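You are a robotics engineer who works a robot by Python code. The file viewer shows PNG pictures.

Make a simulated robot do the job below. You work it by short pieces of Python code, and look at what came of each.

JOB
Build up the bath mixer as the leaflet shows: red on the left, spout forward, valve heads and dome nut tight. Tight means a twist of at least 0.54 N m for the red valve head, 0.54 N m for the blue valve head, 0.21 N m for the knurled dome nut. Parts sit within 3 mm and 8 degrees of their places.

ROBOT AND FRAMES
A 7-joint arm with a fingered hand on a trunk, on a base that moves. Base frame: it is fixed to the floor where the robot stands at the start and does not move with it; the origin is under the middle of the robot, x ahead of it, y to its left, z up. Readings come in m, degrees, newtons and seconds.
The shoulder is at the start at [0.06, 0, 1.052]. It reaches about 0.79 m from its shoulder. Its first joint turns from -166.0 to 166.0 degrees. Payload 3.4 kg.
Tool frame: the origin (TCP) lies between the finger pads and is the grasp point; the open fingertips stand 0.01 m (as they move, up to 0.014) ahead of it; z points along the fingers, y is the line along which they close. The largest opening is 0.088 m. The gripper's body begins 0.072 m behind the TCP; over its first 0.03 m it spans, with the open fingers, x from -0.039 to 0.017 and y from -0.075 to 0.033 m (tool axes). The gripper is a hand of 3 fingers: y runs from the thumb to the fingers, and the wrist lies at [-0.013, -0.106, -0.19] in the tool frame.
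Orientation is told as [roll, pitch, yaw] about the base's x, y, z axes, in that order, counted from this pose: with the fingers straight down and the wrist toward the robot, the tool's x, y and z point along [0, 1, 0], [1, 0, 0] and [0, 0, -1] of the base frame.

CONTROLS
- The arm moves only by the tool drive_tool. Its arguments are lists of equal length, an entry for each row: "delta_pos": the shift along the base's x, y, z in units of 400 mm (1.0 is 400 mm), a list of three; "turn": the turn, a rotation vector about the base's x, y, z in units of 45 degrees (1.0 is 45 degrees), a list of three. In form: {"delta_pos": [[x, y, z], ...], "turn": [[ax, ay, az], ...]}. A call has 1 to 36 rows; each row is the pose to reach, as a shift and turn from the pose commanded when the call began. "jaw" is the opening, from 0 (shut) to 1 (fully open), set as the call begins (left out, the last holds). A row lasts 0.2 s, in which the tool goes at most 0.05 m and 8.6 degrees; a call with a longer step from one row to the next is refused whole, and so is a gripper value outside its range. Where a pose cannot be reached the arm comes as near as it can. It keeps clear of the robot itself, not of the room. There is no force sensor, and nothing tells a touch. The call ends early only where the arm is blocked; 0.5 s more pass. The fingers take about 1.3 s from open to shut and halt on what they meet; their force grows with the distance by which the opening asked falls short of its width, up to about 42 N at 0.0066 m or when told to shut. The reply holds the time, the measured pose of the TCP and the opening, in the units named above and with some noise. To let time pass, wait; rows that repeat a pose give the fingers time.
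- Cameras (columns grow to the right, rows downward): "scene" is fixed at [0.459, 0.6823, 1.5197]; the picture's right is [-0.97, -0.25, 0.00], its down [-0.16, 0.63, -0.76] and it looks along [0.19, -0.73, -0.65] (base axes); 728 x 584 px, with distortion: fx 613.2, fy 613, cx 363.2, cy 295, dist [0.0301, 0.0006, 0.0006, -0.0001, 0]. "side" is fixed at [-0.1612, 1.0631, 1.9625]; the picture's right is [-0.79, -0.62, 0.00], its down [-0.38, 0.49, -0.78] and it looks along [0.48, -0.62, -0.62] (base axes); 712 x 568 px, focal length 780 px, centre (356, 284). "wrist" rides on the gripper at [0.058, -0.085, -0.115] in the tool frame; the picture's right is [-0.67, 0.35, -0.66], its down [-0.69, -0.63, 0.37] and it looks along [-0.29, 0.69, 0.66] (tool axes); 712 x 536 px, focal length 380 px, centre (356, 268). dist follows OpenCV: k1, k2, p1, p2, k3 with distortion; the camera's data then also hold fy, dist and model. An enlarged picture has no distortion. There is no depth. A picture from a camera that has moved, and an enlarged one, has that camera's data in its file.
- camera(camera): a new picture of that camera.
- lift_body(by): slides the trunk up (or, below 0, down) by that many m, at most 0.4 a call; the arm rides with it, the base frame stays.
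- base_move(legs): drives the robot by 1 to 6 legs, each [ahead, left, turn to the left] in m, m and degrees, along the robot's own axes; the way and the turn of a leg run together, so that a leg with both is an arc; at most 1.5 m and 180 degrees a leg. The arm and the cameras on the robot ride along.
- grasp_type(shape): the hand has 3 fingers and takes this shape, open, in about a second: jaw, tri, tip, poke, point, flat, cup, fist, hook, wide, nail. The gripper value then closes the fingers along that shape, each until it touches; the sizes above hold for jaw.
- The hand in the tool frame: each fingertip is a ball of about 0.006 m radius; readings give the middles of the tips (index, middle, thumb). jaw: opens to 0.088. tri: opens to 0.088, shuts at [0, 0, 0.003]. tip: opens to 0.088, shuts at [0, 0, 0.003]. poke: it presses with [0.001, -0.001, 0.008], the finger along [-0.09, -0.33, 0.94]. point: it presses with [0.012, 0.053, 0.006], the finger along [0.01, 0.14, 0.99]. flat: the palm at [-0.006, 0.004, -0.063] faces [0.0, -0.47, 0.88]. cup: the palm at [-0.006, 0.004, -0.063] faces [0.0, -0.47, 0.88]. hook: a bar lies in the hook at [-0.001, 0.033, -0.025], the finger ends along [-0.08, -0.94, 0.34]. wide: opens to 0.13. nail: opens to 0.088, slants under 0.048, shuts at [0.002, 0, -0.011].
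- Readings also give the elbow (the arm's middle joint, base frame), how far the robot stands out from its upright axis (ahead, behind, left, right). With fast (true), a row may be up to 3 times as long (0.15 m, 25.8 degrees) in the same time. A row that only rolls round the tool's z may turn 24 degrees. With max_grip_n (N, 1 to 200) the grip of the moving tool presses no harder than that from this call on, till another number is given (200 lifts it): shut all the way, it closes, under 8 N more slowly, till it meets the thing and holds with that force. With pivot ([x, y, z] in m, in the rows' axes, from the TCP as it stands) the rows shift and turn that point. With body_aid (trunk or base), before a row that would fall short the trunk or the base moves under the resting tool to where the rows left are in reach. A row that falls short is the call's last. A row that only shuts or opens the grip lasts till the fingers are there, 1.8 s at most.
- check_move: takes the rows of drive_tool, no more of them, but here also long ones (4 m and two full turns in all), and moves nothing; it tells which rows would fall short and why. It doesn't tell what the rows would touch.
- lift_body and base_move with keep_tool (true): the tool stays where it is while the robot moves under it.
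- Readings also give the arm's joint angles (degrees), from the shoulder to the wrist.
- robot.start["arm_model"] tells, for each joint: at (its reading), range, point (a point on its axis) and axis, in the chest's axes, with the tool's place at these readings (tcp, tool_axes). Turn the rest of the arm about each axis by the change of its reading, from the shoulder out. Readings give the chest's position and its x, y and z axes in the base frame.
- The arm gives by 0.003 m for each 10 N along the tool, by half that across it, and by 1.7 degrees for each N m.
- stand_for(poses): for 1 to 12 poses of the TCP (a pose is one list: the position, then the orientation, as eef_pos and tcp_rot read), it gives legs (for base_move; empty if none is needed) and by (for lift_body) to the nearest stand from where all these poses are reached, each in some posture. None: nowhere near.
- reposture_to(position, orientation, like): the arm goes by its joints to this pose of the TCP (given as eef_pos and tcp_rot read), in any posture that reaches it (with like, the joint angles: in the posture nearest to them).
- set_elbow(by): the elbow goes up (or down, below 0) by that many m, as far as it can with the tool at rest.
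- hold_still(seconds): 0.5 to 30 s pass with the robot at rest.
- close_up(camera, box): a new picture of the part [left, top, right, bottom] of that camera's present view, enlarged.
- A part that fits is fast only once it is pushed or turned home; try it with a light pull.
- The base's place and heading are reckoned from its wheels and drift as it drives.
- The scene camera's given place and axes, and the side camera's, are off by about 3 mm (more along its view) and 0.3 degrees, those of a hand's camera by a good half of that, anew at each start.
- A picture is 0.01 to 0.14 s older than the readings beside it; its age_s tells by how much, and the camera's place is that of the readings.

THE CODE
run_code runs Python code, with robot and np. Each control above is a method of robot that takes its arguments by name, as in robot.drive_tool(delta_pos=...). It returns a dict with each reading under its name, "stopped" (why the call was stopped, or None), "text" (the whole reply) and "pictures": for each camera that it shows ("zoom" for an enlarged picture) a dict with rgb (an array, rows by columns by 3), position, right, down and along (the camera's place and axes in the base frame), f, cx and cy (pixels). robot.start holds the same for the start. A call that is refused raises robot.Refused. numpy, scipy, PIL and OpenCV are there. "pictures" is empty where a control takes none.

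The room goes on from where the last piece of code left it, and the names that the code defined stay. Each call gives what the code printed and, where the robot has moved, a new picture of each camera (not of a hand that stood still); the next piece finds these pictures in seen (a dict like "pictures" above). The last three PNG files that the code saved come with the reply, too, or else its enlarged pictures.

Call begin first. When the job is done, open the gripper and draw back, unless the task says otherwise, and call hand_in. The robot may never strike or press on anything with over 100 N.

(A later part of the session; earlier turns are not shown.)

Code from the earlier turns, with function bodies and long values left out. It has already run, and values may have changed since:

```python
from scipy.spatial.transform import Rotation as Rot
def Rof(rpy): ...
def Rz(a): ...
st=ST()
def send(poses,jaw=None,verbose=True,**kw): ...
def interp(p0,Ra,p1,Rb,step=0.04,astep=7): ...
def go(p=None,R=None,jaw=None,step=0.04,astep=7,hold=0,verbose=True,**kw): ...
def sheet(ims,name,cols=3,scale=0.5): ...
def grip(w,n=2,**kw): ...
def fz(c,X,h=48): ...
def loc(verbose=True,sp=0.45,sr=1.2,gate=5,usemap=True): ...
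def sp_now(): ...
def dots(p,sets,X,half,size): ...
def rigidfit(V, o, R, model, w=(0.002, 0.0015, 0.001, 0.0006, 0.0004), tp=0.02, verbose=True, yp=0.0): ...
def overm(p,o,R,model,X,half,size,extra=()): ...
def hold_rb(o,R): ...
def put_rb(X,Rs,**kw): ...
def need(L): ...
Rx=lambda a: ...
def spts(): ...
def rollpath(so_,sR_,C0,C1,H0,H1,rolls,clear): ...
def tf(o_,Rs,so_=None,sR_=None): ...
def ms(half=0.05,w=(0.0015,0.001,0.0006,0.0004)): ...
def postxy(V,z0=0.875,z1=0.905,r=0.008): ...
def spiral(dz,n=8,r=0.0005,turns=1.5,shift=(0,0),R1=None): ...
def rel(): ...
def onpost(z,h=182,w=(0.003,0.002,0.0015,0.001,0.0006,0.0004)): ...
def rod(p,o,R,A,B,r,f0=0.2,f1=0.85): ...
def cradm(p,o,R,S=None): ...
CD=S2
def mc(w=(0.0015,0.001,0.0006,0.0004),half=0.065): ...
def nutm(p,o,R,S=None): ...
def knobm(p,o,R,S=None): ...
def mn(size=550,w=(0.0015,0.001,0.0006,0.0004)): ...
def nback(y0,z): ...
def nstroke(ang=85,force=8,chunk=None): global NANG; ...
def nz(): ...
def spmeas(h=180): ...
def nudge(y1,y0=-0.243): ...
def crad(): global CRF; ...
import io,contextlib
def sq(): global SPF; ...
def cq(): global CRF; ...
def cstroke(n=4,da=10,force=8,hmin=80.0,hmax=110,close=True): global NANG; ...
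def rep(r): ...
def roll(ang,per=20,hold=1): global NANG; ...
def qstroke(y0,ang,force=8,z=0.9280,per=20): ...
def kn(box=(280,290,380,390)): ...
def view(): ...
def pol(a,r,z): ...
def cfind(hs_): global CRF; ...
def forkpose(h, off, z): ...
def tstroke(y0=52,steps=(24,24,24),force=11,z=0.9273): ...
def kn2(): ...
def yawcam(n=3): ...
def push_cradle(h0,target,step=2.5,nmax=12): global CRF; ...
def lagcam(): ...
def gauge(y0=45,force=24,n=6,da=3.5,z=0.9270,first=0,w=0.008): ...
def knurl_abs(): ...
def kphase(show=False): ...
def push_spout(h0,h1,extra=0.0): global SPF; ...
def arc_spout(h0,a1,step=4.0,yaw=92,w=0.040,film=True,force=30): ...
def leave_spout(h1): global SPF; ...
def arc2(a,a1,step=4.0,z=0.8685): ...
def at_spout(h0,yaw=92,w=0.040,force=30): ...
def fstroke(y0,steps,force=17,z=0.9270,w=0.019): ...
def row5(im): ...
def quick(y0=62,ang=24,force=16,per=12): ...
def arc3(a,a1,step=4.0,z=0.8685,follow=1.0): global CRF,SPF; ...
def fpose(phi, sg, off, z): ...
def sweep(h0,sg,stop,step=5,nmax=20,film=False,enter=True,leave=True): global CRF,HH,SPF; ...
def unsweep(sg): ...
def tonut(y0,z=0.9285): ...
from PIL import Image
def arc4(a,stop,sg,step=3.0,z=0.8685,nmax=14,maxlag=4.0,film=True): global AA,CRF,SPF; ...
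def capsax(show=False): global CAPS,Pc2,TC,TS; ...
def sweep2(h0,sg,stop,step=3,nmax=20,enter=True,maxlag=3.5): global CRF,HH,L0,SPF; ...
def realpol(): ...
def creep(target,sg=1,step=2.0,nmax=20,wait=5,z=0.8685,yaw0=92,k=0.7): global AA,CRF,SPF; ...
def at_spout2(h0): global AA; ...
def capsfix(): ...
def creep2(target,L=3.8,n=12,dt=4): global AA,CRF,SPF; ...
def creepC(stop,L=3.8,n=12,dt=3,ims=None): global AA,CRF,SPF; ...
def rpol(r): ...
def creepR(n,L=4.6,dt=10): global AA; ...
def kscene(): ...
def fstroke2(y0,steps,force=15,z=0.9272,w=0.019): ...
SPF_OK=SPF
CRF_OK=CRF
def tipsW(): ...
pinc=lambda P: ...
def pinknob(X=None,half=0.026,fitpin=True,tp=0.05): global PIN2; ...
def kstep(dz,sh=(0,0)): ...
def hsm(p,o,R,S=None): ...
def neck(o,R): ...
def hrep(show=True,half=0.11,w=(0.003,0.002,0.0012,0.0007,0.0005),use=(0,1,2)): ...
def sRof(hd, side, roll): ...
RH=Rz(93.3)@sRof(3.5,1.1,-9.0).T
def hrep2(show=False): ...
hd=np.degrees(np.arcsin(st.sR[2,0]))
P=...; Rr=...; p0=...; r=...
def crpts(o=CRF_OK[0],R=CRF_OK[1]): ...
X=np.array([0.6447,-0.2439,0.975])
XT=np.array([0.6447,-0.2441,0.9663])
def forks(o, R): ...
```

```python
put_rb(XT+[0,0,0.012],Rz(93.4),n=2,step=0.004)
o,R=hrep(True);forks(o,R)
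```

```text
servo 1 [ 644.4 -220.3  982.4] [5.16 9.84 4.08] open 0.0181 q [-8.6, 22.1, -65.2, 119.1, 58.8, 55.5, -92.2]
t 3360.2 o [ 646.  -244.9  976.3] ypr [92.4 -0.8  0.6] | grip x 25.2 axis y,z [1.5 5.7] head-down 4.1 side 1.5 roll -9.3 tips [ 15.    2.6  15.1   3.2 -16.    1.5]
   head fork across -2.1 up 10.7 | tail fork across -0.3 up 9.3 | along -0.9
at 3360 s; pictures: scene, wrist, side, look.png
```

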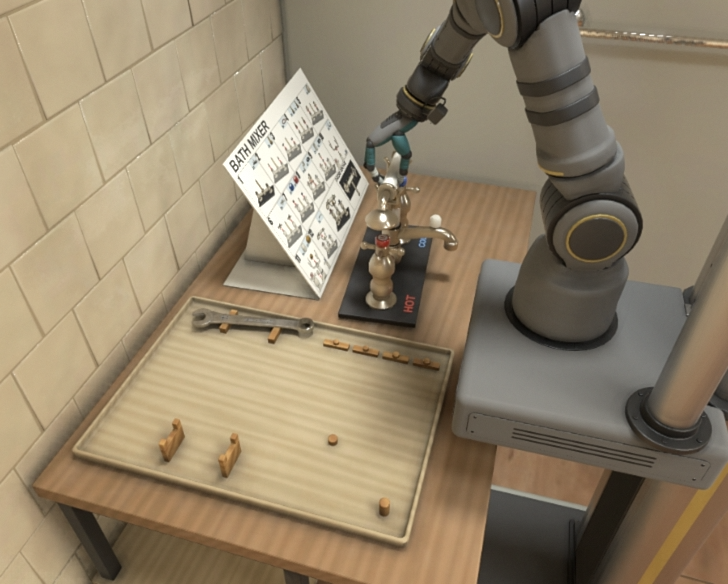

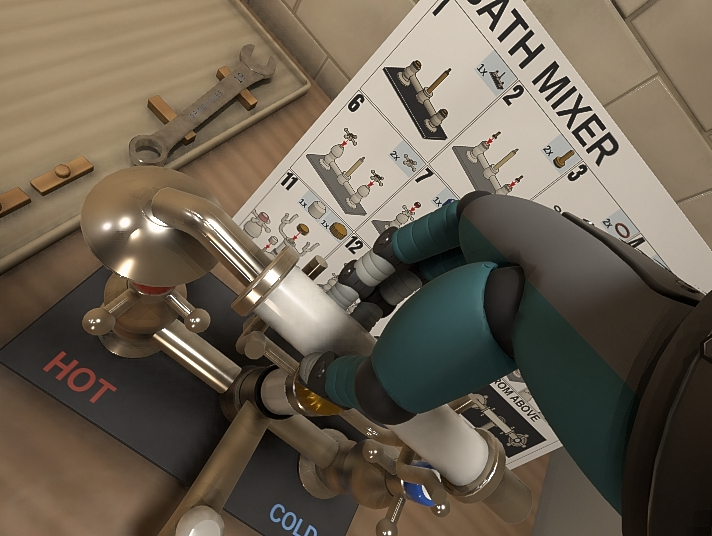

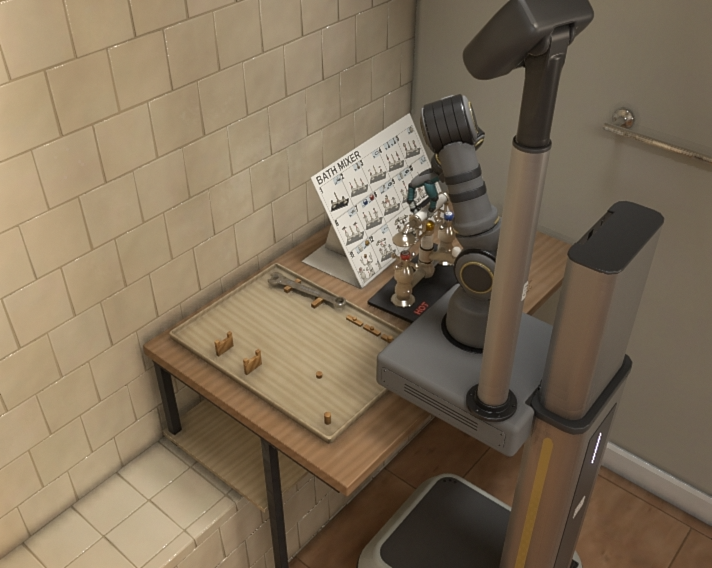

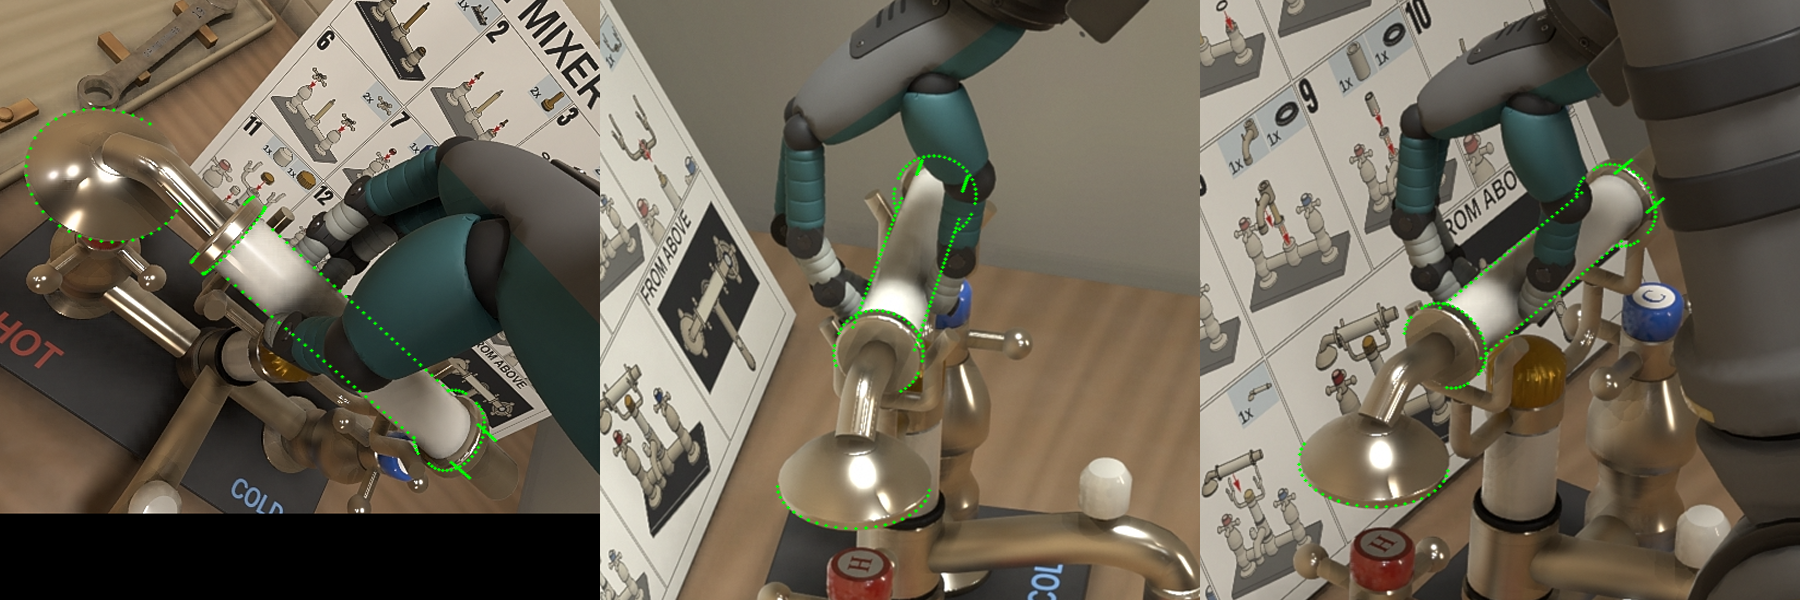

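```python
def hfit3(V,hd=5.2,roll=-9.6,sides=(-1,1,3)):
    best=None
    for s in sides:
        sR=sRof(hd,s,roll);o0=st.mp+st.mR@(sR@[-0.025,0,0]+[0,-0.0002,0.0039])
        buf=io.StringIO()
        with contextlib.redirect_stdout(buf): o,R=rigidfit(V,o0,st.mR@sR,hsm,w=(0.002,0.0012,0.0007,0.0005),tp=0.005)
        t=buf.getvalue().split();n=int(t[t.index('n')+1]);med=float(t[-1])
        sc=med/n
        if best is None or sc<best[0]: best=(sc,o,R,n,med)
    _,o,R,n,med=best;hold_rb(o,R)
    e=Rot.from_matrix(R).as_euler('ZYX',degrees=True);ex=st.sR[:,0];a=st.sR[:,2];C=st.so-ex*(st.so[0]/ex[0])
    print('t %.1f'%st.last['time_s'],'o',np.round(o*1e3,1),'ypr',np.round(e,1),'| grip x %.1f'%(-st.so[0]/ex[0]*1e3),'axis y,z',np.round(C[1:]*1e3,1),'head-down %.1f side %.1f roll %.1f'%(np.degrees(np.arcsin(ex[2])),np.degrees(np.arcsin(ex[1])),np.degrees(np.arctan2(a[1],-a[2]))),n,med)
    forks(o,R);return o,R
def hrep3(show=True,half=0.11,**kw):
    loc(verbose=False);o,R=sp_now();X=o+0.025*R[:,0]
    V=[st.W,fz('scene',X,int(half*613/np.linalg.norm(X-[0.459,0.6823,1.5197])*1.15)+4),fz('side',X,max(48,int(half*780/np.linalg.norm(X-[-0.1612,1.0631,1.9625])*1.15)))]
    st.V=V;o,R=hfit3(V,**kw)
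    if show: sheet([overm(p,o,R,hsm,X,half,600,extra=[crpts()]) for p in V],'look',3,1)
    return o,R
o,R=hfit3(st.V)
for k in range(3):
    go(hold=k%2,verbose=False);o,R=hrep3(k==2)
```

```text
t 3360.2 o [ 644.2 -244.1  978.9] ypr [91.5  0.6  0.7] | grip x 24.0 axis y,z [-0.1  3.9] head-down 5.3 side 2.7 roll -9.1 452 0.14
   head fork across -1.1 up 12.1 | tail fork across 2.1 up 13.1 | along 0.1
t 3360.4 o [ 643.7 -244.1  979.1] ypr [91.5  0.6  0.4] | grip x 24.1 axis y,z [-0.3  3.8] head-down 5.3 side 2.6 roll -9.5 454 0.155
   head fork across -0.6 up 12.2 | tail fork across 2.6 up 13.3 | along 0.1
t 3360.9 o [ 643.9 -244.1  978.9] ypr [91.8  0.5  0.2] | grip x 24.2 axis y,z [-0.3  3.9] head-down 5.3 side 2.3 roll -9.7 459 0.144
   head fork across -0.5 up 12.2 | tail fork across 2.2 up 13.1 | along 0.0
t 3361.2 o [ 644.2 -244.4  978.8] ypr [92.6  0.3  0.3] | grip x 24.4 axis y,z [-0.2  4. ] head-down 5.2 side 1.5 roll -9.6 468 0.136
   head fork across -0.2 up 12.2 | tail fork across 1.2 up 12.7 | along -0.2
at 3361 s; pictures: scene, wrist, side, look.png
```

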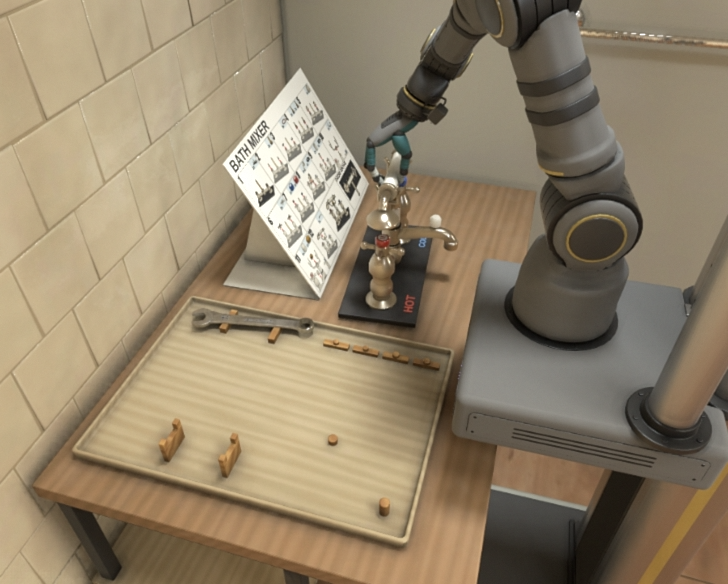

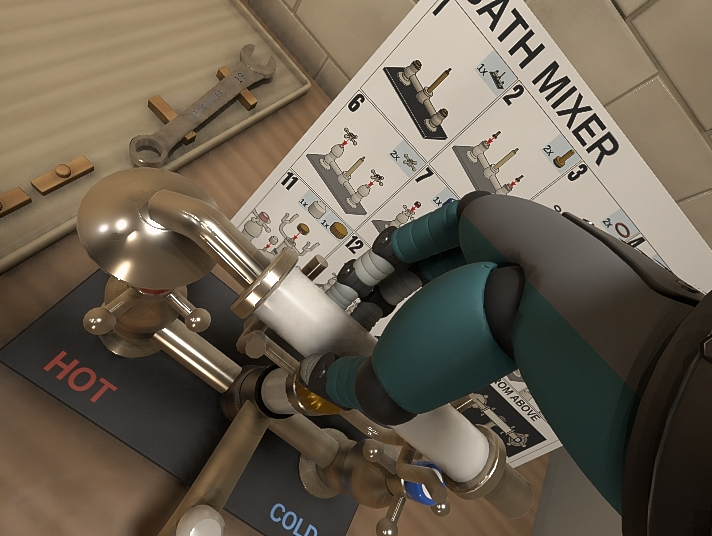

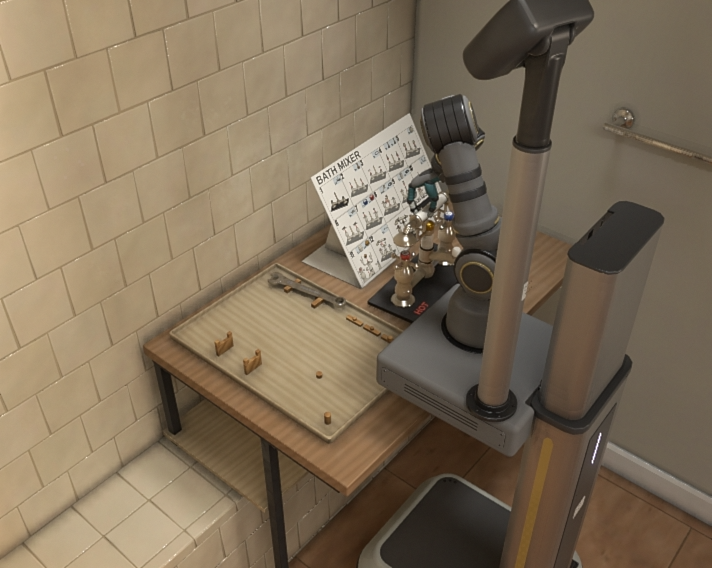

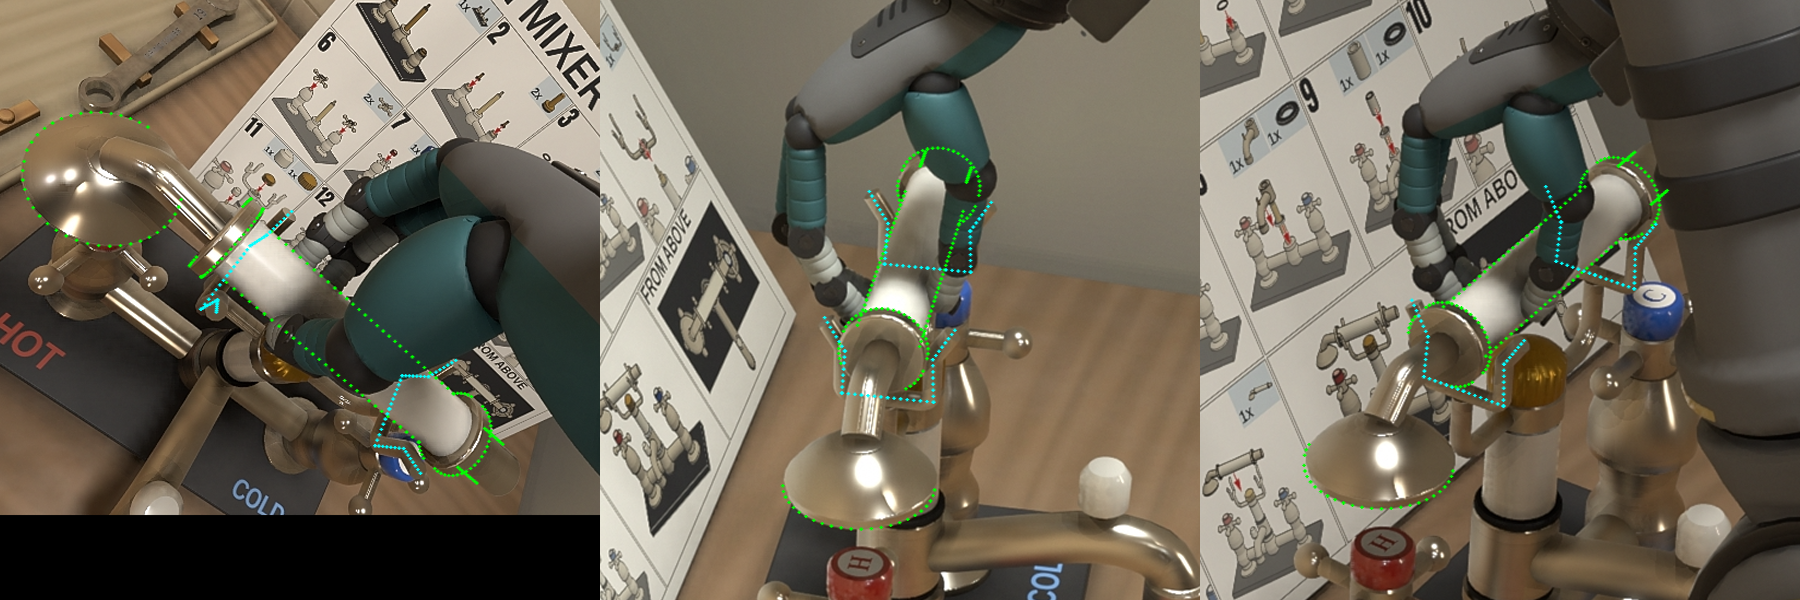

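```python
sR=sRof(5.3,1.0,-9.6);hold_rb(st.mp+st.mR@(sR@[-0.0246,0,0]+[0,-0.0002,0.0039]),st.mR@sR)
put_rb(XT+[0,0,0.007],Rz(93.4),n=1,step=0.002)
put_rb(XT+[0,0,0.002],Rz(93.4),n=1,step=0.0015)
o,R=hrep3(True,sides=(-0.5,1,2.5))
```

```text
servo 0 [ 643.6 -220.4  976.6] [5.61 9.97 4.06] open 0.0182 q [-7.2, 23.2, -63.9, 119.2, 60.1, 55.8, -93.3]
servo 0 [ 644.3 -220.1  972. ] [5.64 9.41 4.54] open 0.0173 q [-5.9, 23.8, -62.8, 119.3, 61.5, 55.9, -95.1]
t 3363.4 o [ 644.9 -244.6  968. ] ypr [94.1 -0.3 -0.7] | grip x 24.8 axis y,z [-0.5  4. ] head-down 5.3 side 0.4 roll -10.1 445 0.145
   head fork across 0.4 up 1.9 | tail fork across -0.7 up 1.4 | along -0.5
at 3363 s; pictures: scene, wrist, side, look.png
```

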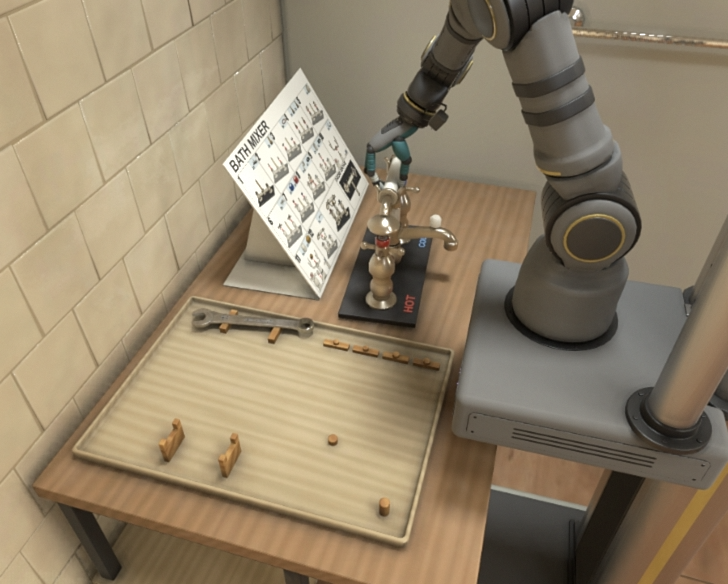

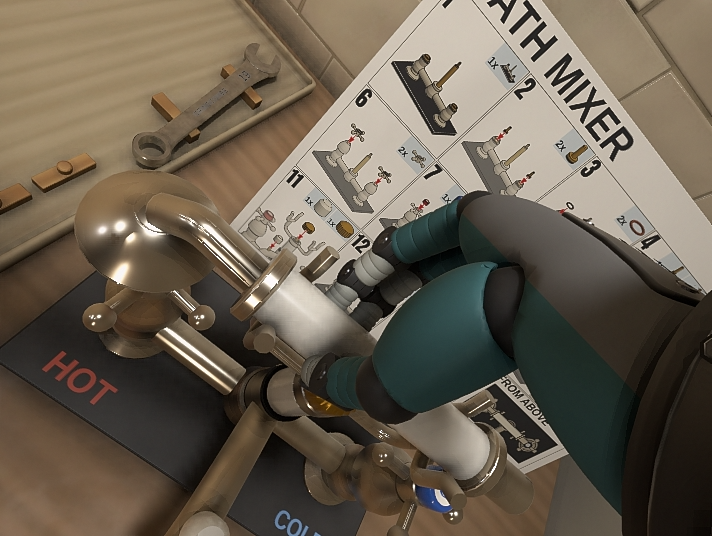

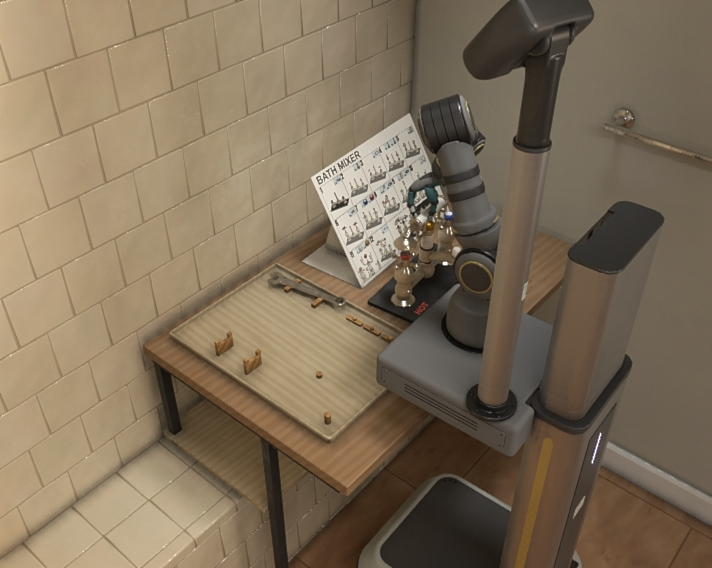

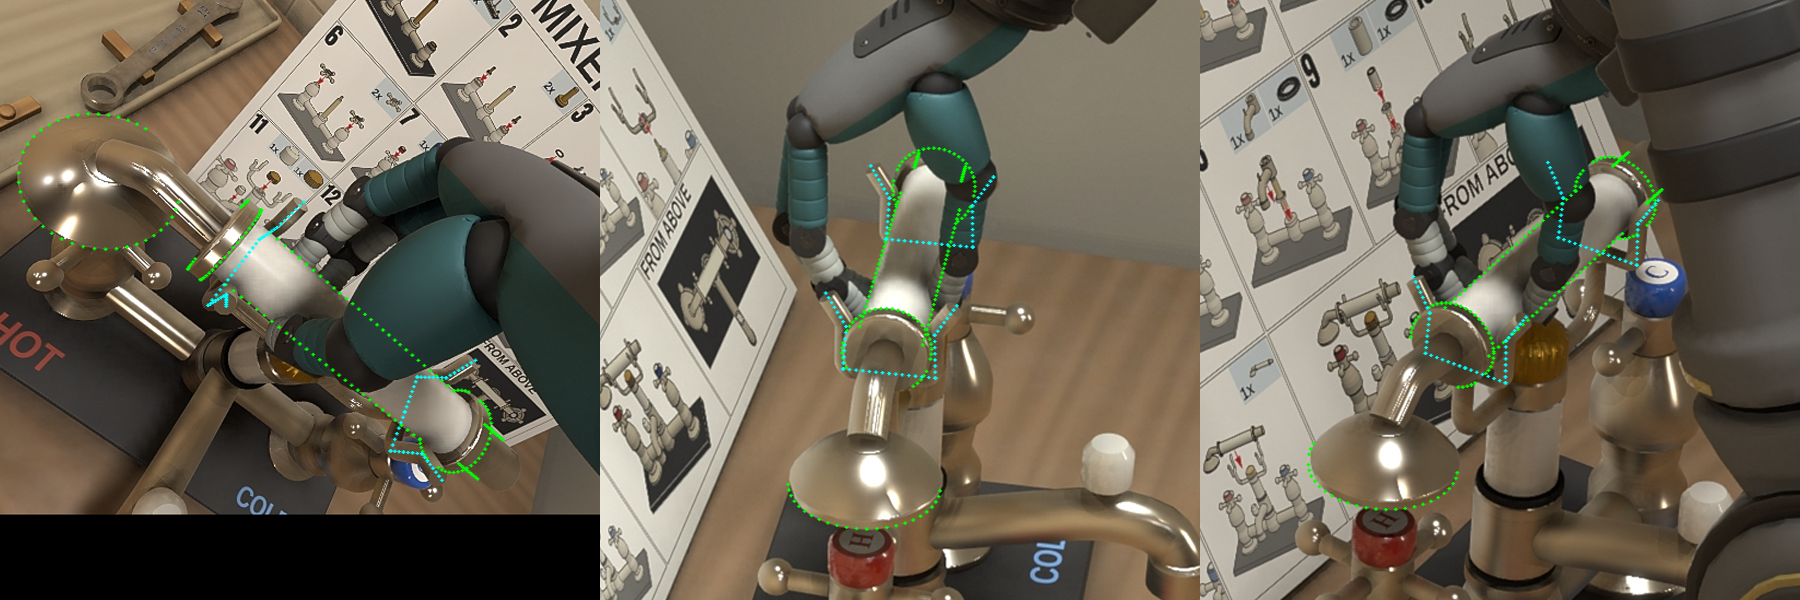

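```python
go(st.p+[0,0.0003,-0.0019],step=0.001,hold=1,verbose=False)
o,R=hrep3(False,sides=(0,1.5))
r=grip(0.040,n=4)
print(r['opening'],r['fingertips'])
loc(verbose=False)
X=XT+0.025*Rz(93.4)[:,0]
def hV(X=X,half=0.11): return [st.W,fz('scene',X,int(half*613/np.linalg.norm(X-[0.459,0.6823,1.5197])*1.15)+4),fz('side',X,max(48,int(half*780/np.linalg.norm(X-[-0.1612,1.0631,1.9625])*1.15)))]
V=hV();st.V=V
o,R=rigidfit(V,XT,Rz(93.4),hsm,w=(0.002,0.0012,0.0007,0.0005),tp=0.005);forks(o,R)
sheet([overm(p,o,R,hsm,X,0.11,600,extra=[crpts()]) for p in V],'look',3,1)
```

```text
t 3364.1 o [ 645.  -244.1  967. ] ypr [94.   0.1 -0.6] | grip x 24.6 axis y,z [-0.6  4. ] head-down 5.7 side 0.6 roll -10.1 443 0.158
   head fork across 0.2 up 0.6 | tail fork across -0.8 up 0.8 | along -0.0
0.0392 [[0.0071, 0.0261, 0.0042], [-0.0069, 0.026, 0.0024], [0.0006, -0.0276, 0.0025]]
rigid [ 645.01 -244.07  966.96] ypr [94.04  0.16 -0.76] n 448 med 0.16
   head fork across 0.2 up 0.5 | tail fork across -0.9 up 0.8 | along 0.0
at 3366 s; pictures: scene, wrist, side, look.png
```

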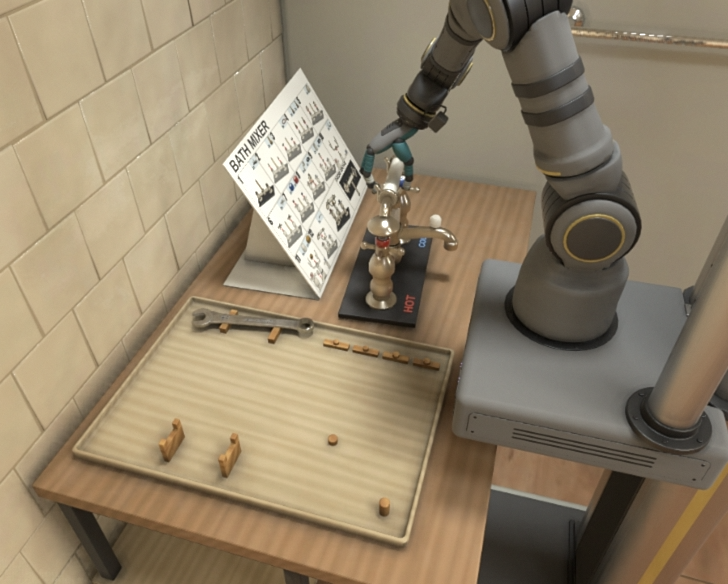

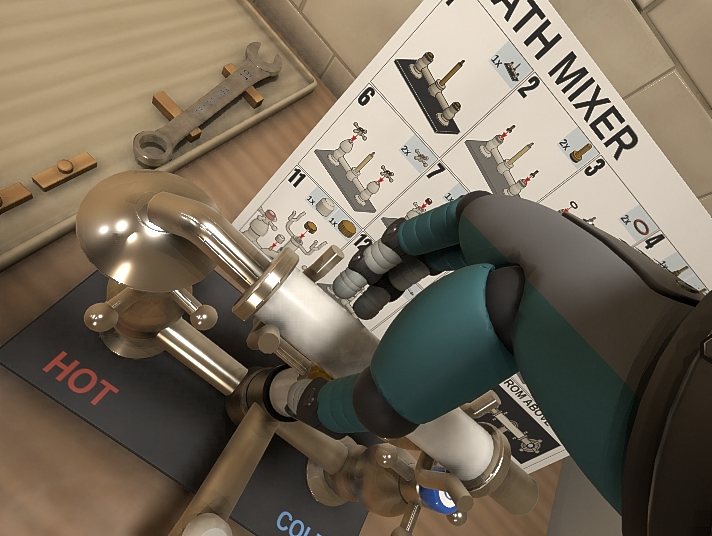

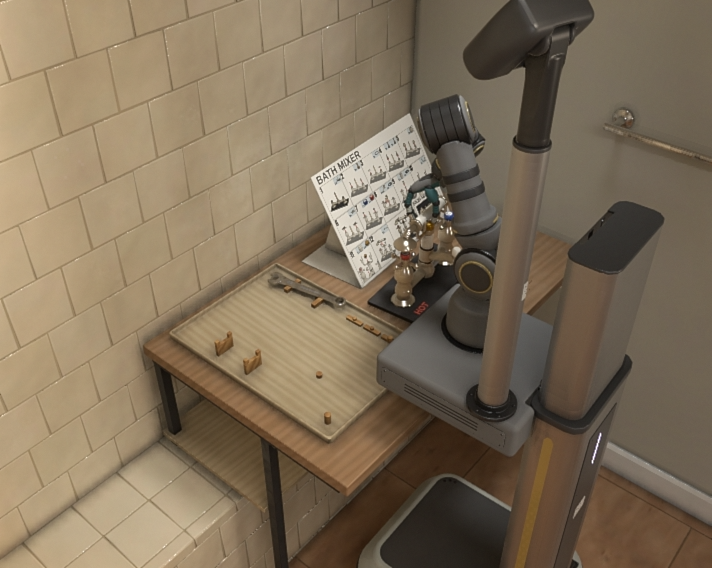

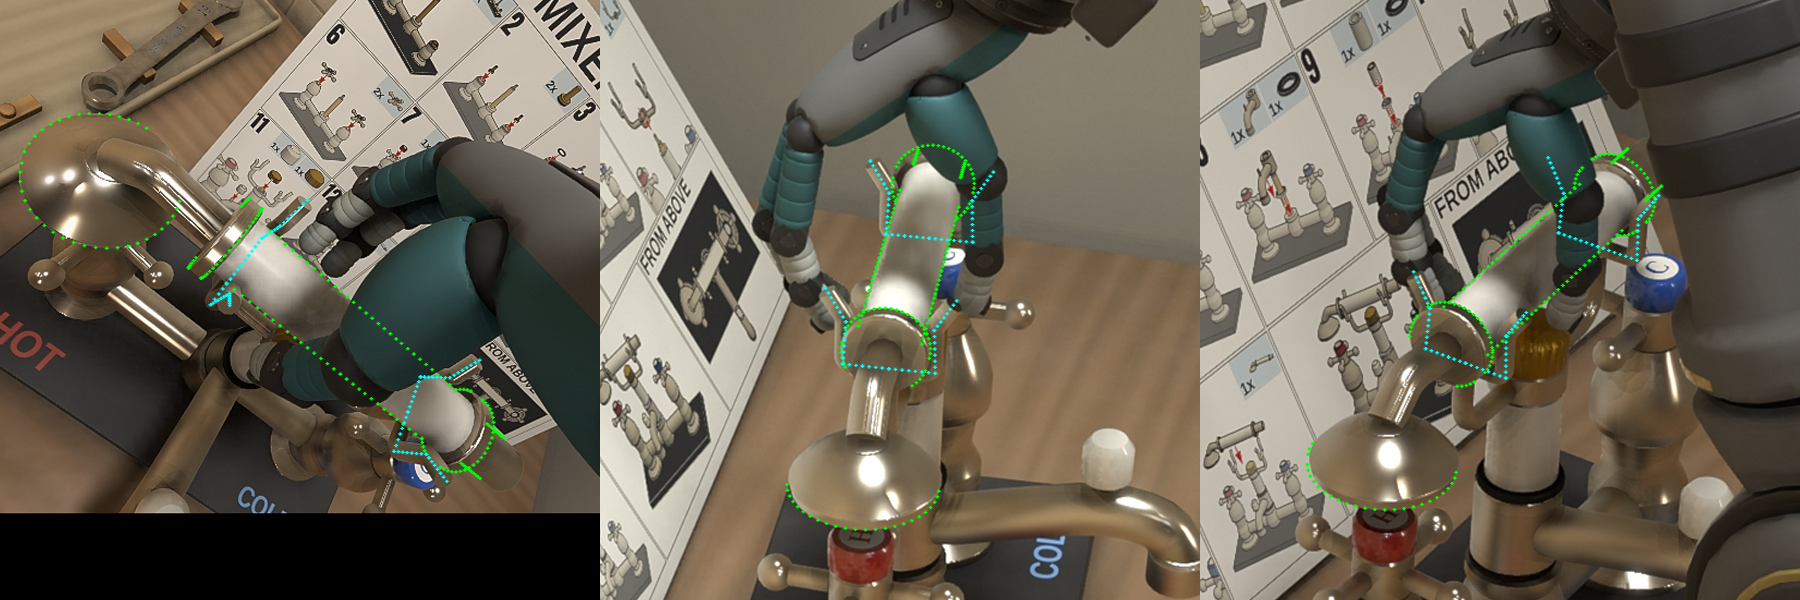

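```python
p1=st.p-st.R[:,2]*0.03
go(p1,step=0.005,verbose=False)
go(p1+[0,0,0.04],step=0.01,verbose=False)
need([(np.array([0.60,-0.243,1.05]),Rof([0,0,5]))])
go([0.60,-0.243,1.05],[0,0,5],step=0.02,astep=4,hold=2,verbose=False)
loc(verbose=False)
V=hV();st.V=V
o,R=rigidfit(V,XT,Rz(93.8),hsm,w=(0.002,0.0012,0.0007,0.0005),tp=0.005);forks(o,R);HSF2=(o,R)
sheet([overm(p,o,R,hsm,X,0.11,600,extra=[crpts()]) for p in V],'look',3,1)
kscene()
```

```text
rigid [ 644.95 -243.81  967.08] ypr [94.06  0.13 -0.66] n 484 med 0.185
   head fork across 0.3 up 0.7 | tail fork across -0.8 up 0.9 | along 0.3
at 3370 s; pictures: scene, wrist, side, look.png
```

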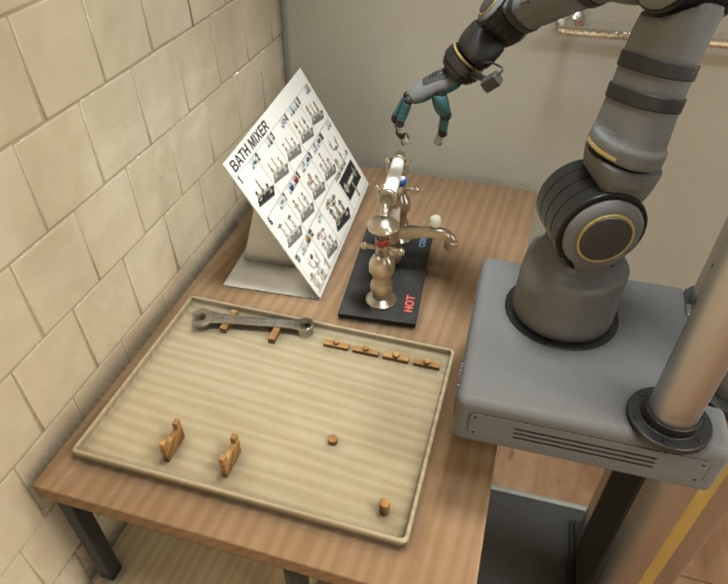

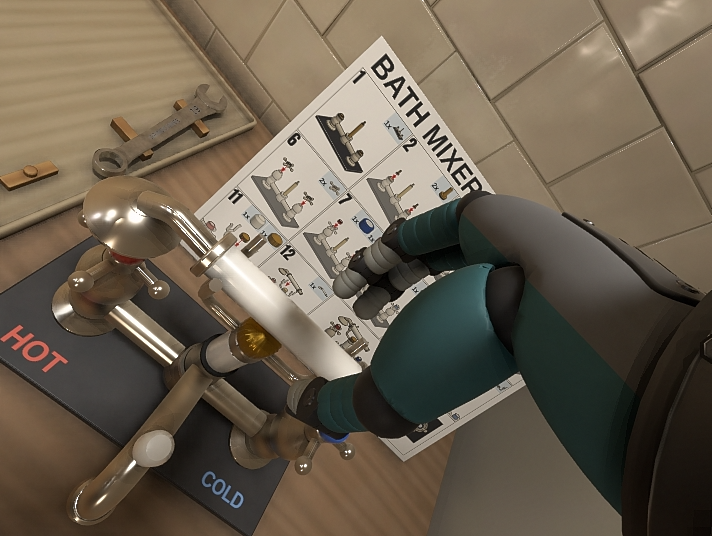

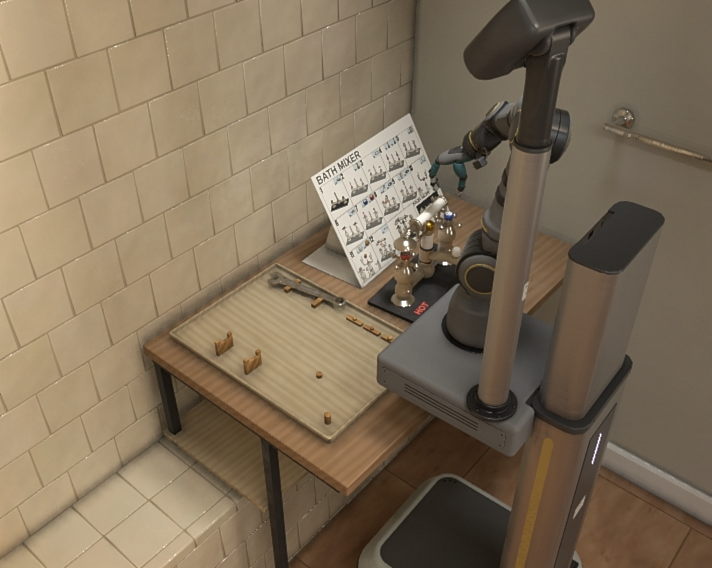

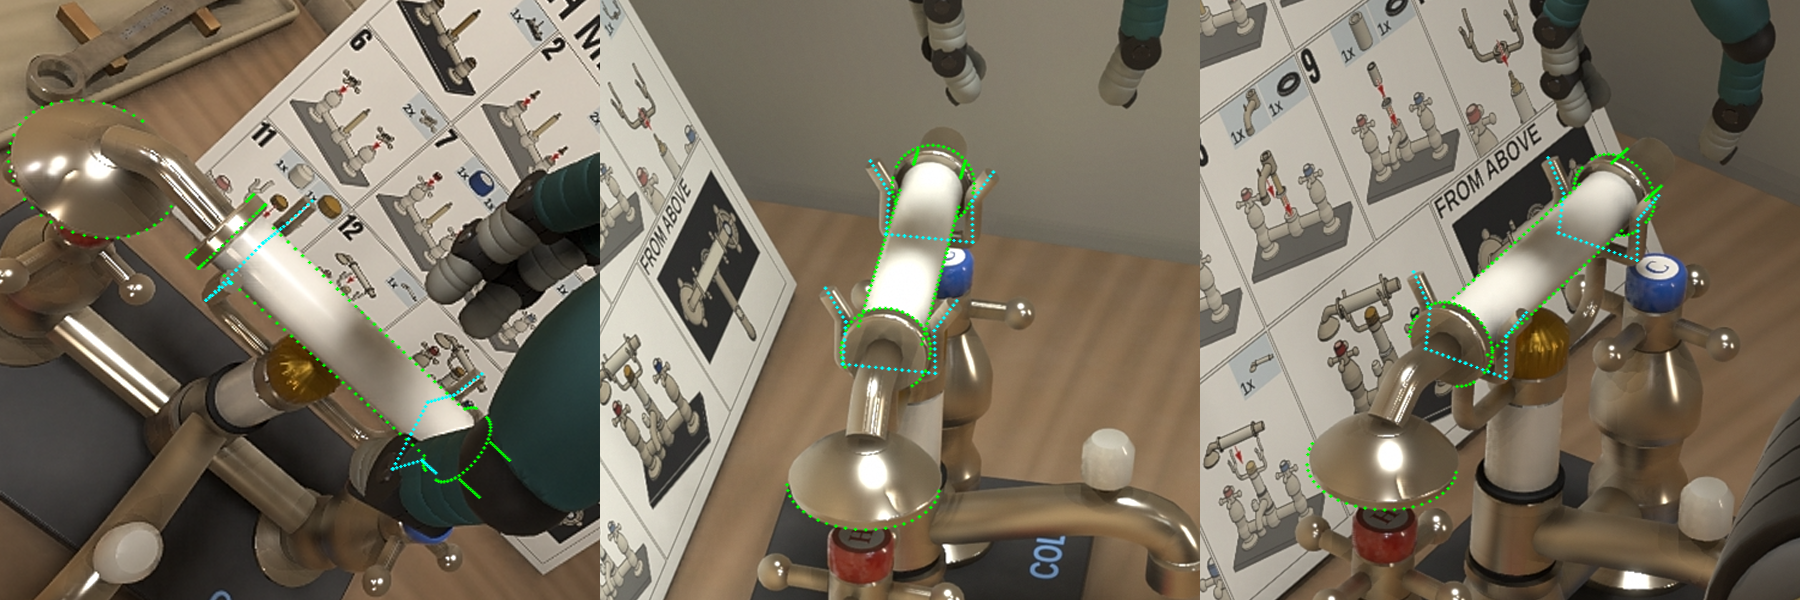

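```python
k=kscene()
Image.fromarray(k).resize((1680,440),Image.BICUBIC).save('knurl.png')
try:
    hold_rb(*SPF_OK);print('spout',sq())
except Exception as e: print('sq',e)
r=robot.close_up(camera='side',box=[345,190,455,290]);a=r['pictures']['zoom']['rgb']
r=robot.close_up(camera='scene',box=[260,150,400,300]);b=r['pictures']['zoom']['rgb']
Image.fromarray(np.array(a)).resize((1100,1000),Image.LANCZOS).save('leaf_side.png')
Image.fromarray(np.array(b)).resize((980,1050),Image.LANCZOS).save('leaf_scene.png')
```

```text
spout (array([183.1604,  -0.4793,   0.7655]), np.float64(0.8716083055001559))
at 3370 s; pictures: knurl.png, leaf_side.png, leaf_scene.png
```

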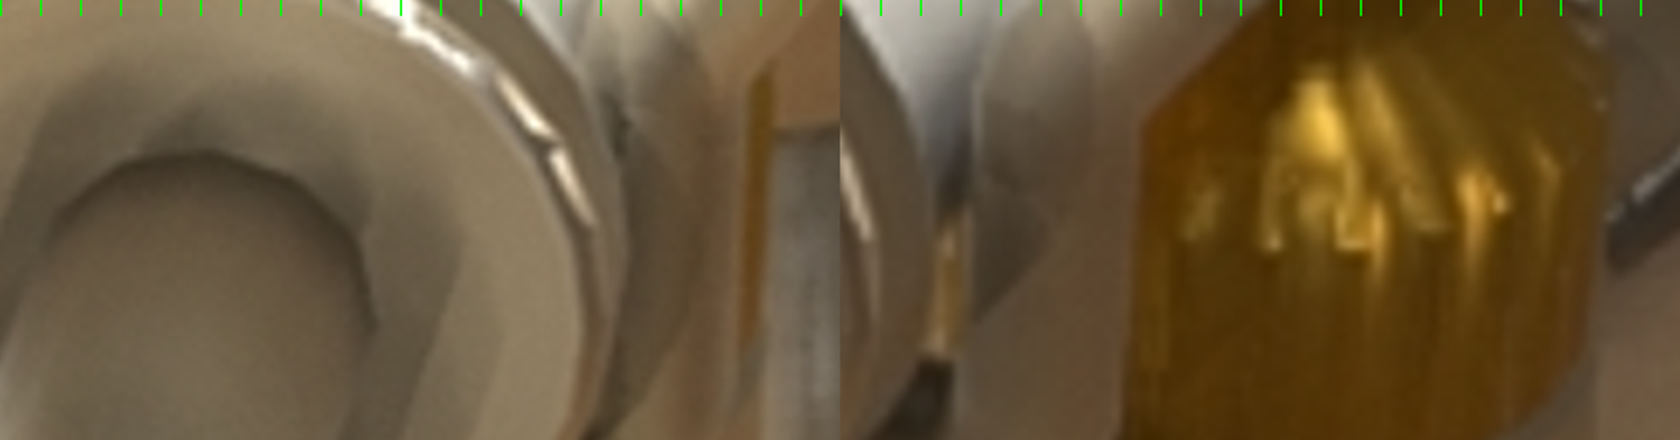

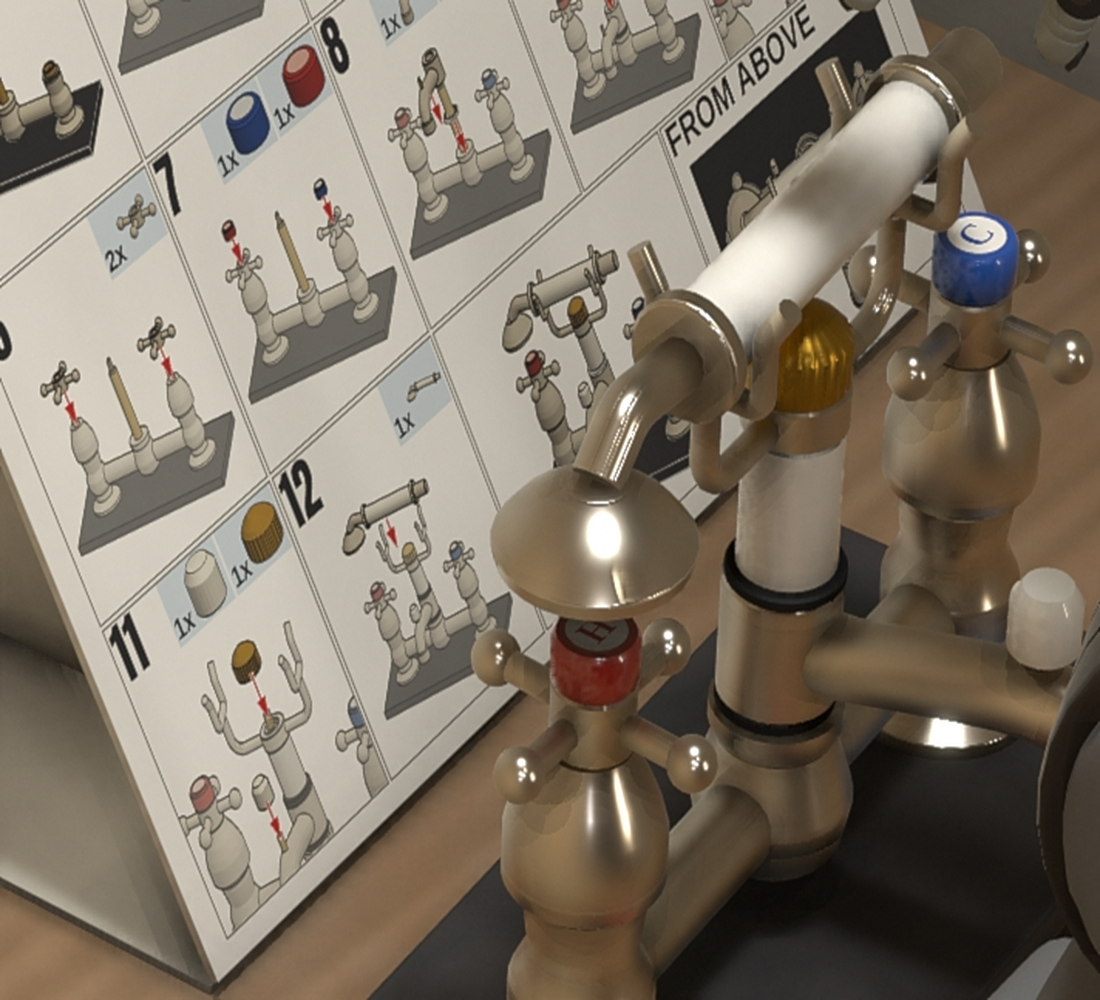

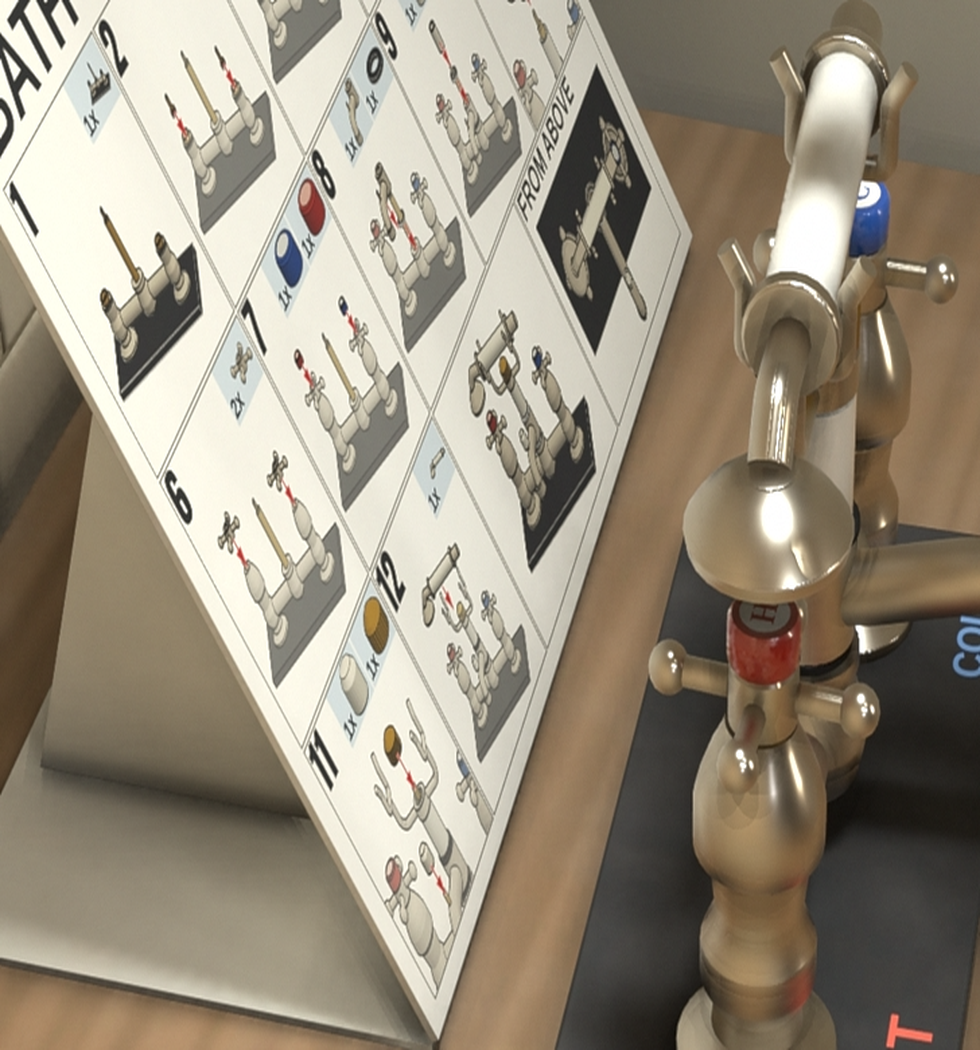

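```python
Rv=Rof([0,0,5])
need([(np.array([0.60,-0.243,1.12]),Rv),(np.array([0.60,-0.30,1.16]),Rv)])
go([0.60,-0.243,1.12],Rv,step=0.02,verbose=False)
go([0.60,-0.30,1.16],Rv,jaw=1.0,step=0.02,hold=3,verbose=False)
robot.hold_still(seconds=10);r=go(hold=1,verbose=False);print(r['opening'],r['eef_pos'])
loc(verbose=False)
V=hV();st.V=V
o,R=rigidfit(V[1:],*HSF2,hsm,w=(0.002,0.0012,0.0007,0.0005),tp=0.005);forks(o,R)
k=kscene();Image.fromarray(k[:,420:]).resize((840,440),Image.BICUBIC).save('knurl.png')
a=robot.close_up(camera='side',box=[360,185,480,325])['pictures']['zoom']['rgb']
b=robot.close_up(camera='scene',box=[320,140,480,330])['pictures']['zoom']['rgb']
sheet([np.array(Image.fromarray(np.array(a)).resize((770,900),Image.LANCZOS))[:,:,:3],np.array(Image.fromarray(np.array(b)).resize((760,900),Image.LANCZOS))[:,:,:3]],'final',2,1)
```

```text
0.0821 [0.6025, -0.2984, 1.1607]
rigid [ 645.03 -244.26  966.82] ypr [94.05  0.18 -0.32] n 338 med 0.134
   head fork across 0.2 up 0.4 | tail fork across -0.9 up 0.7 | along -0.2
at 3383 s; pictures: scene, wrist, side, knurl.png, final.png
```

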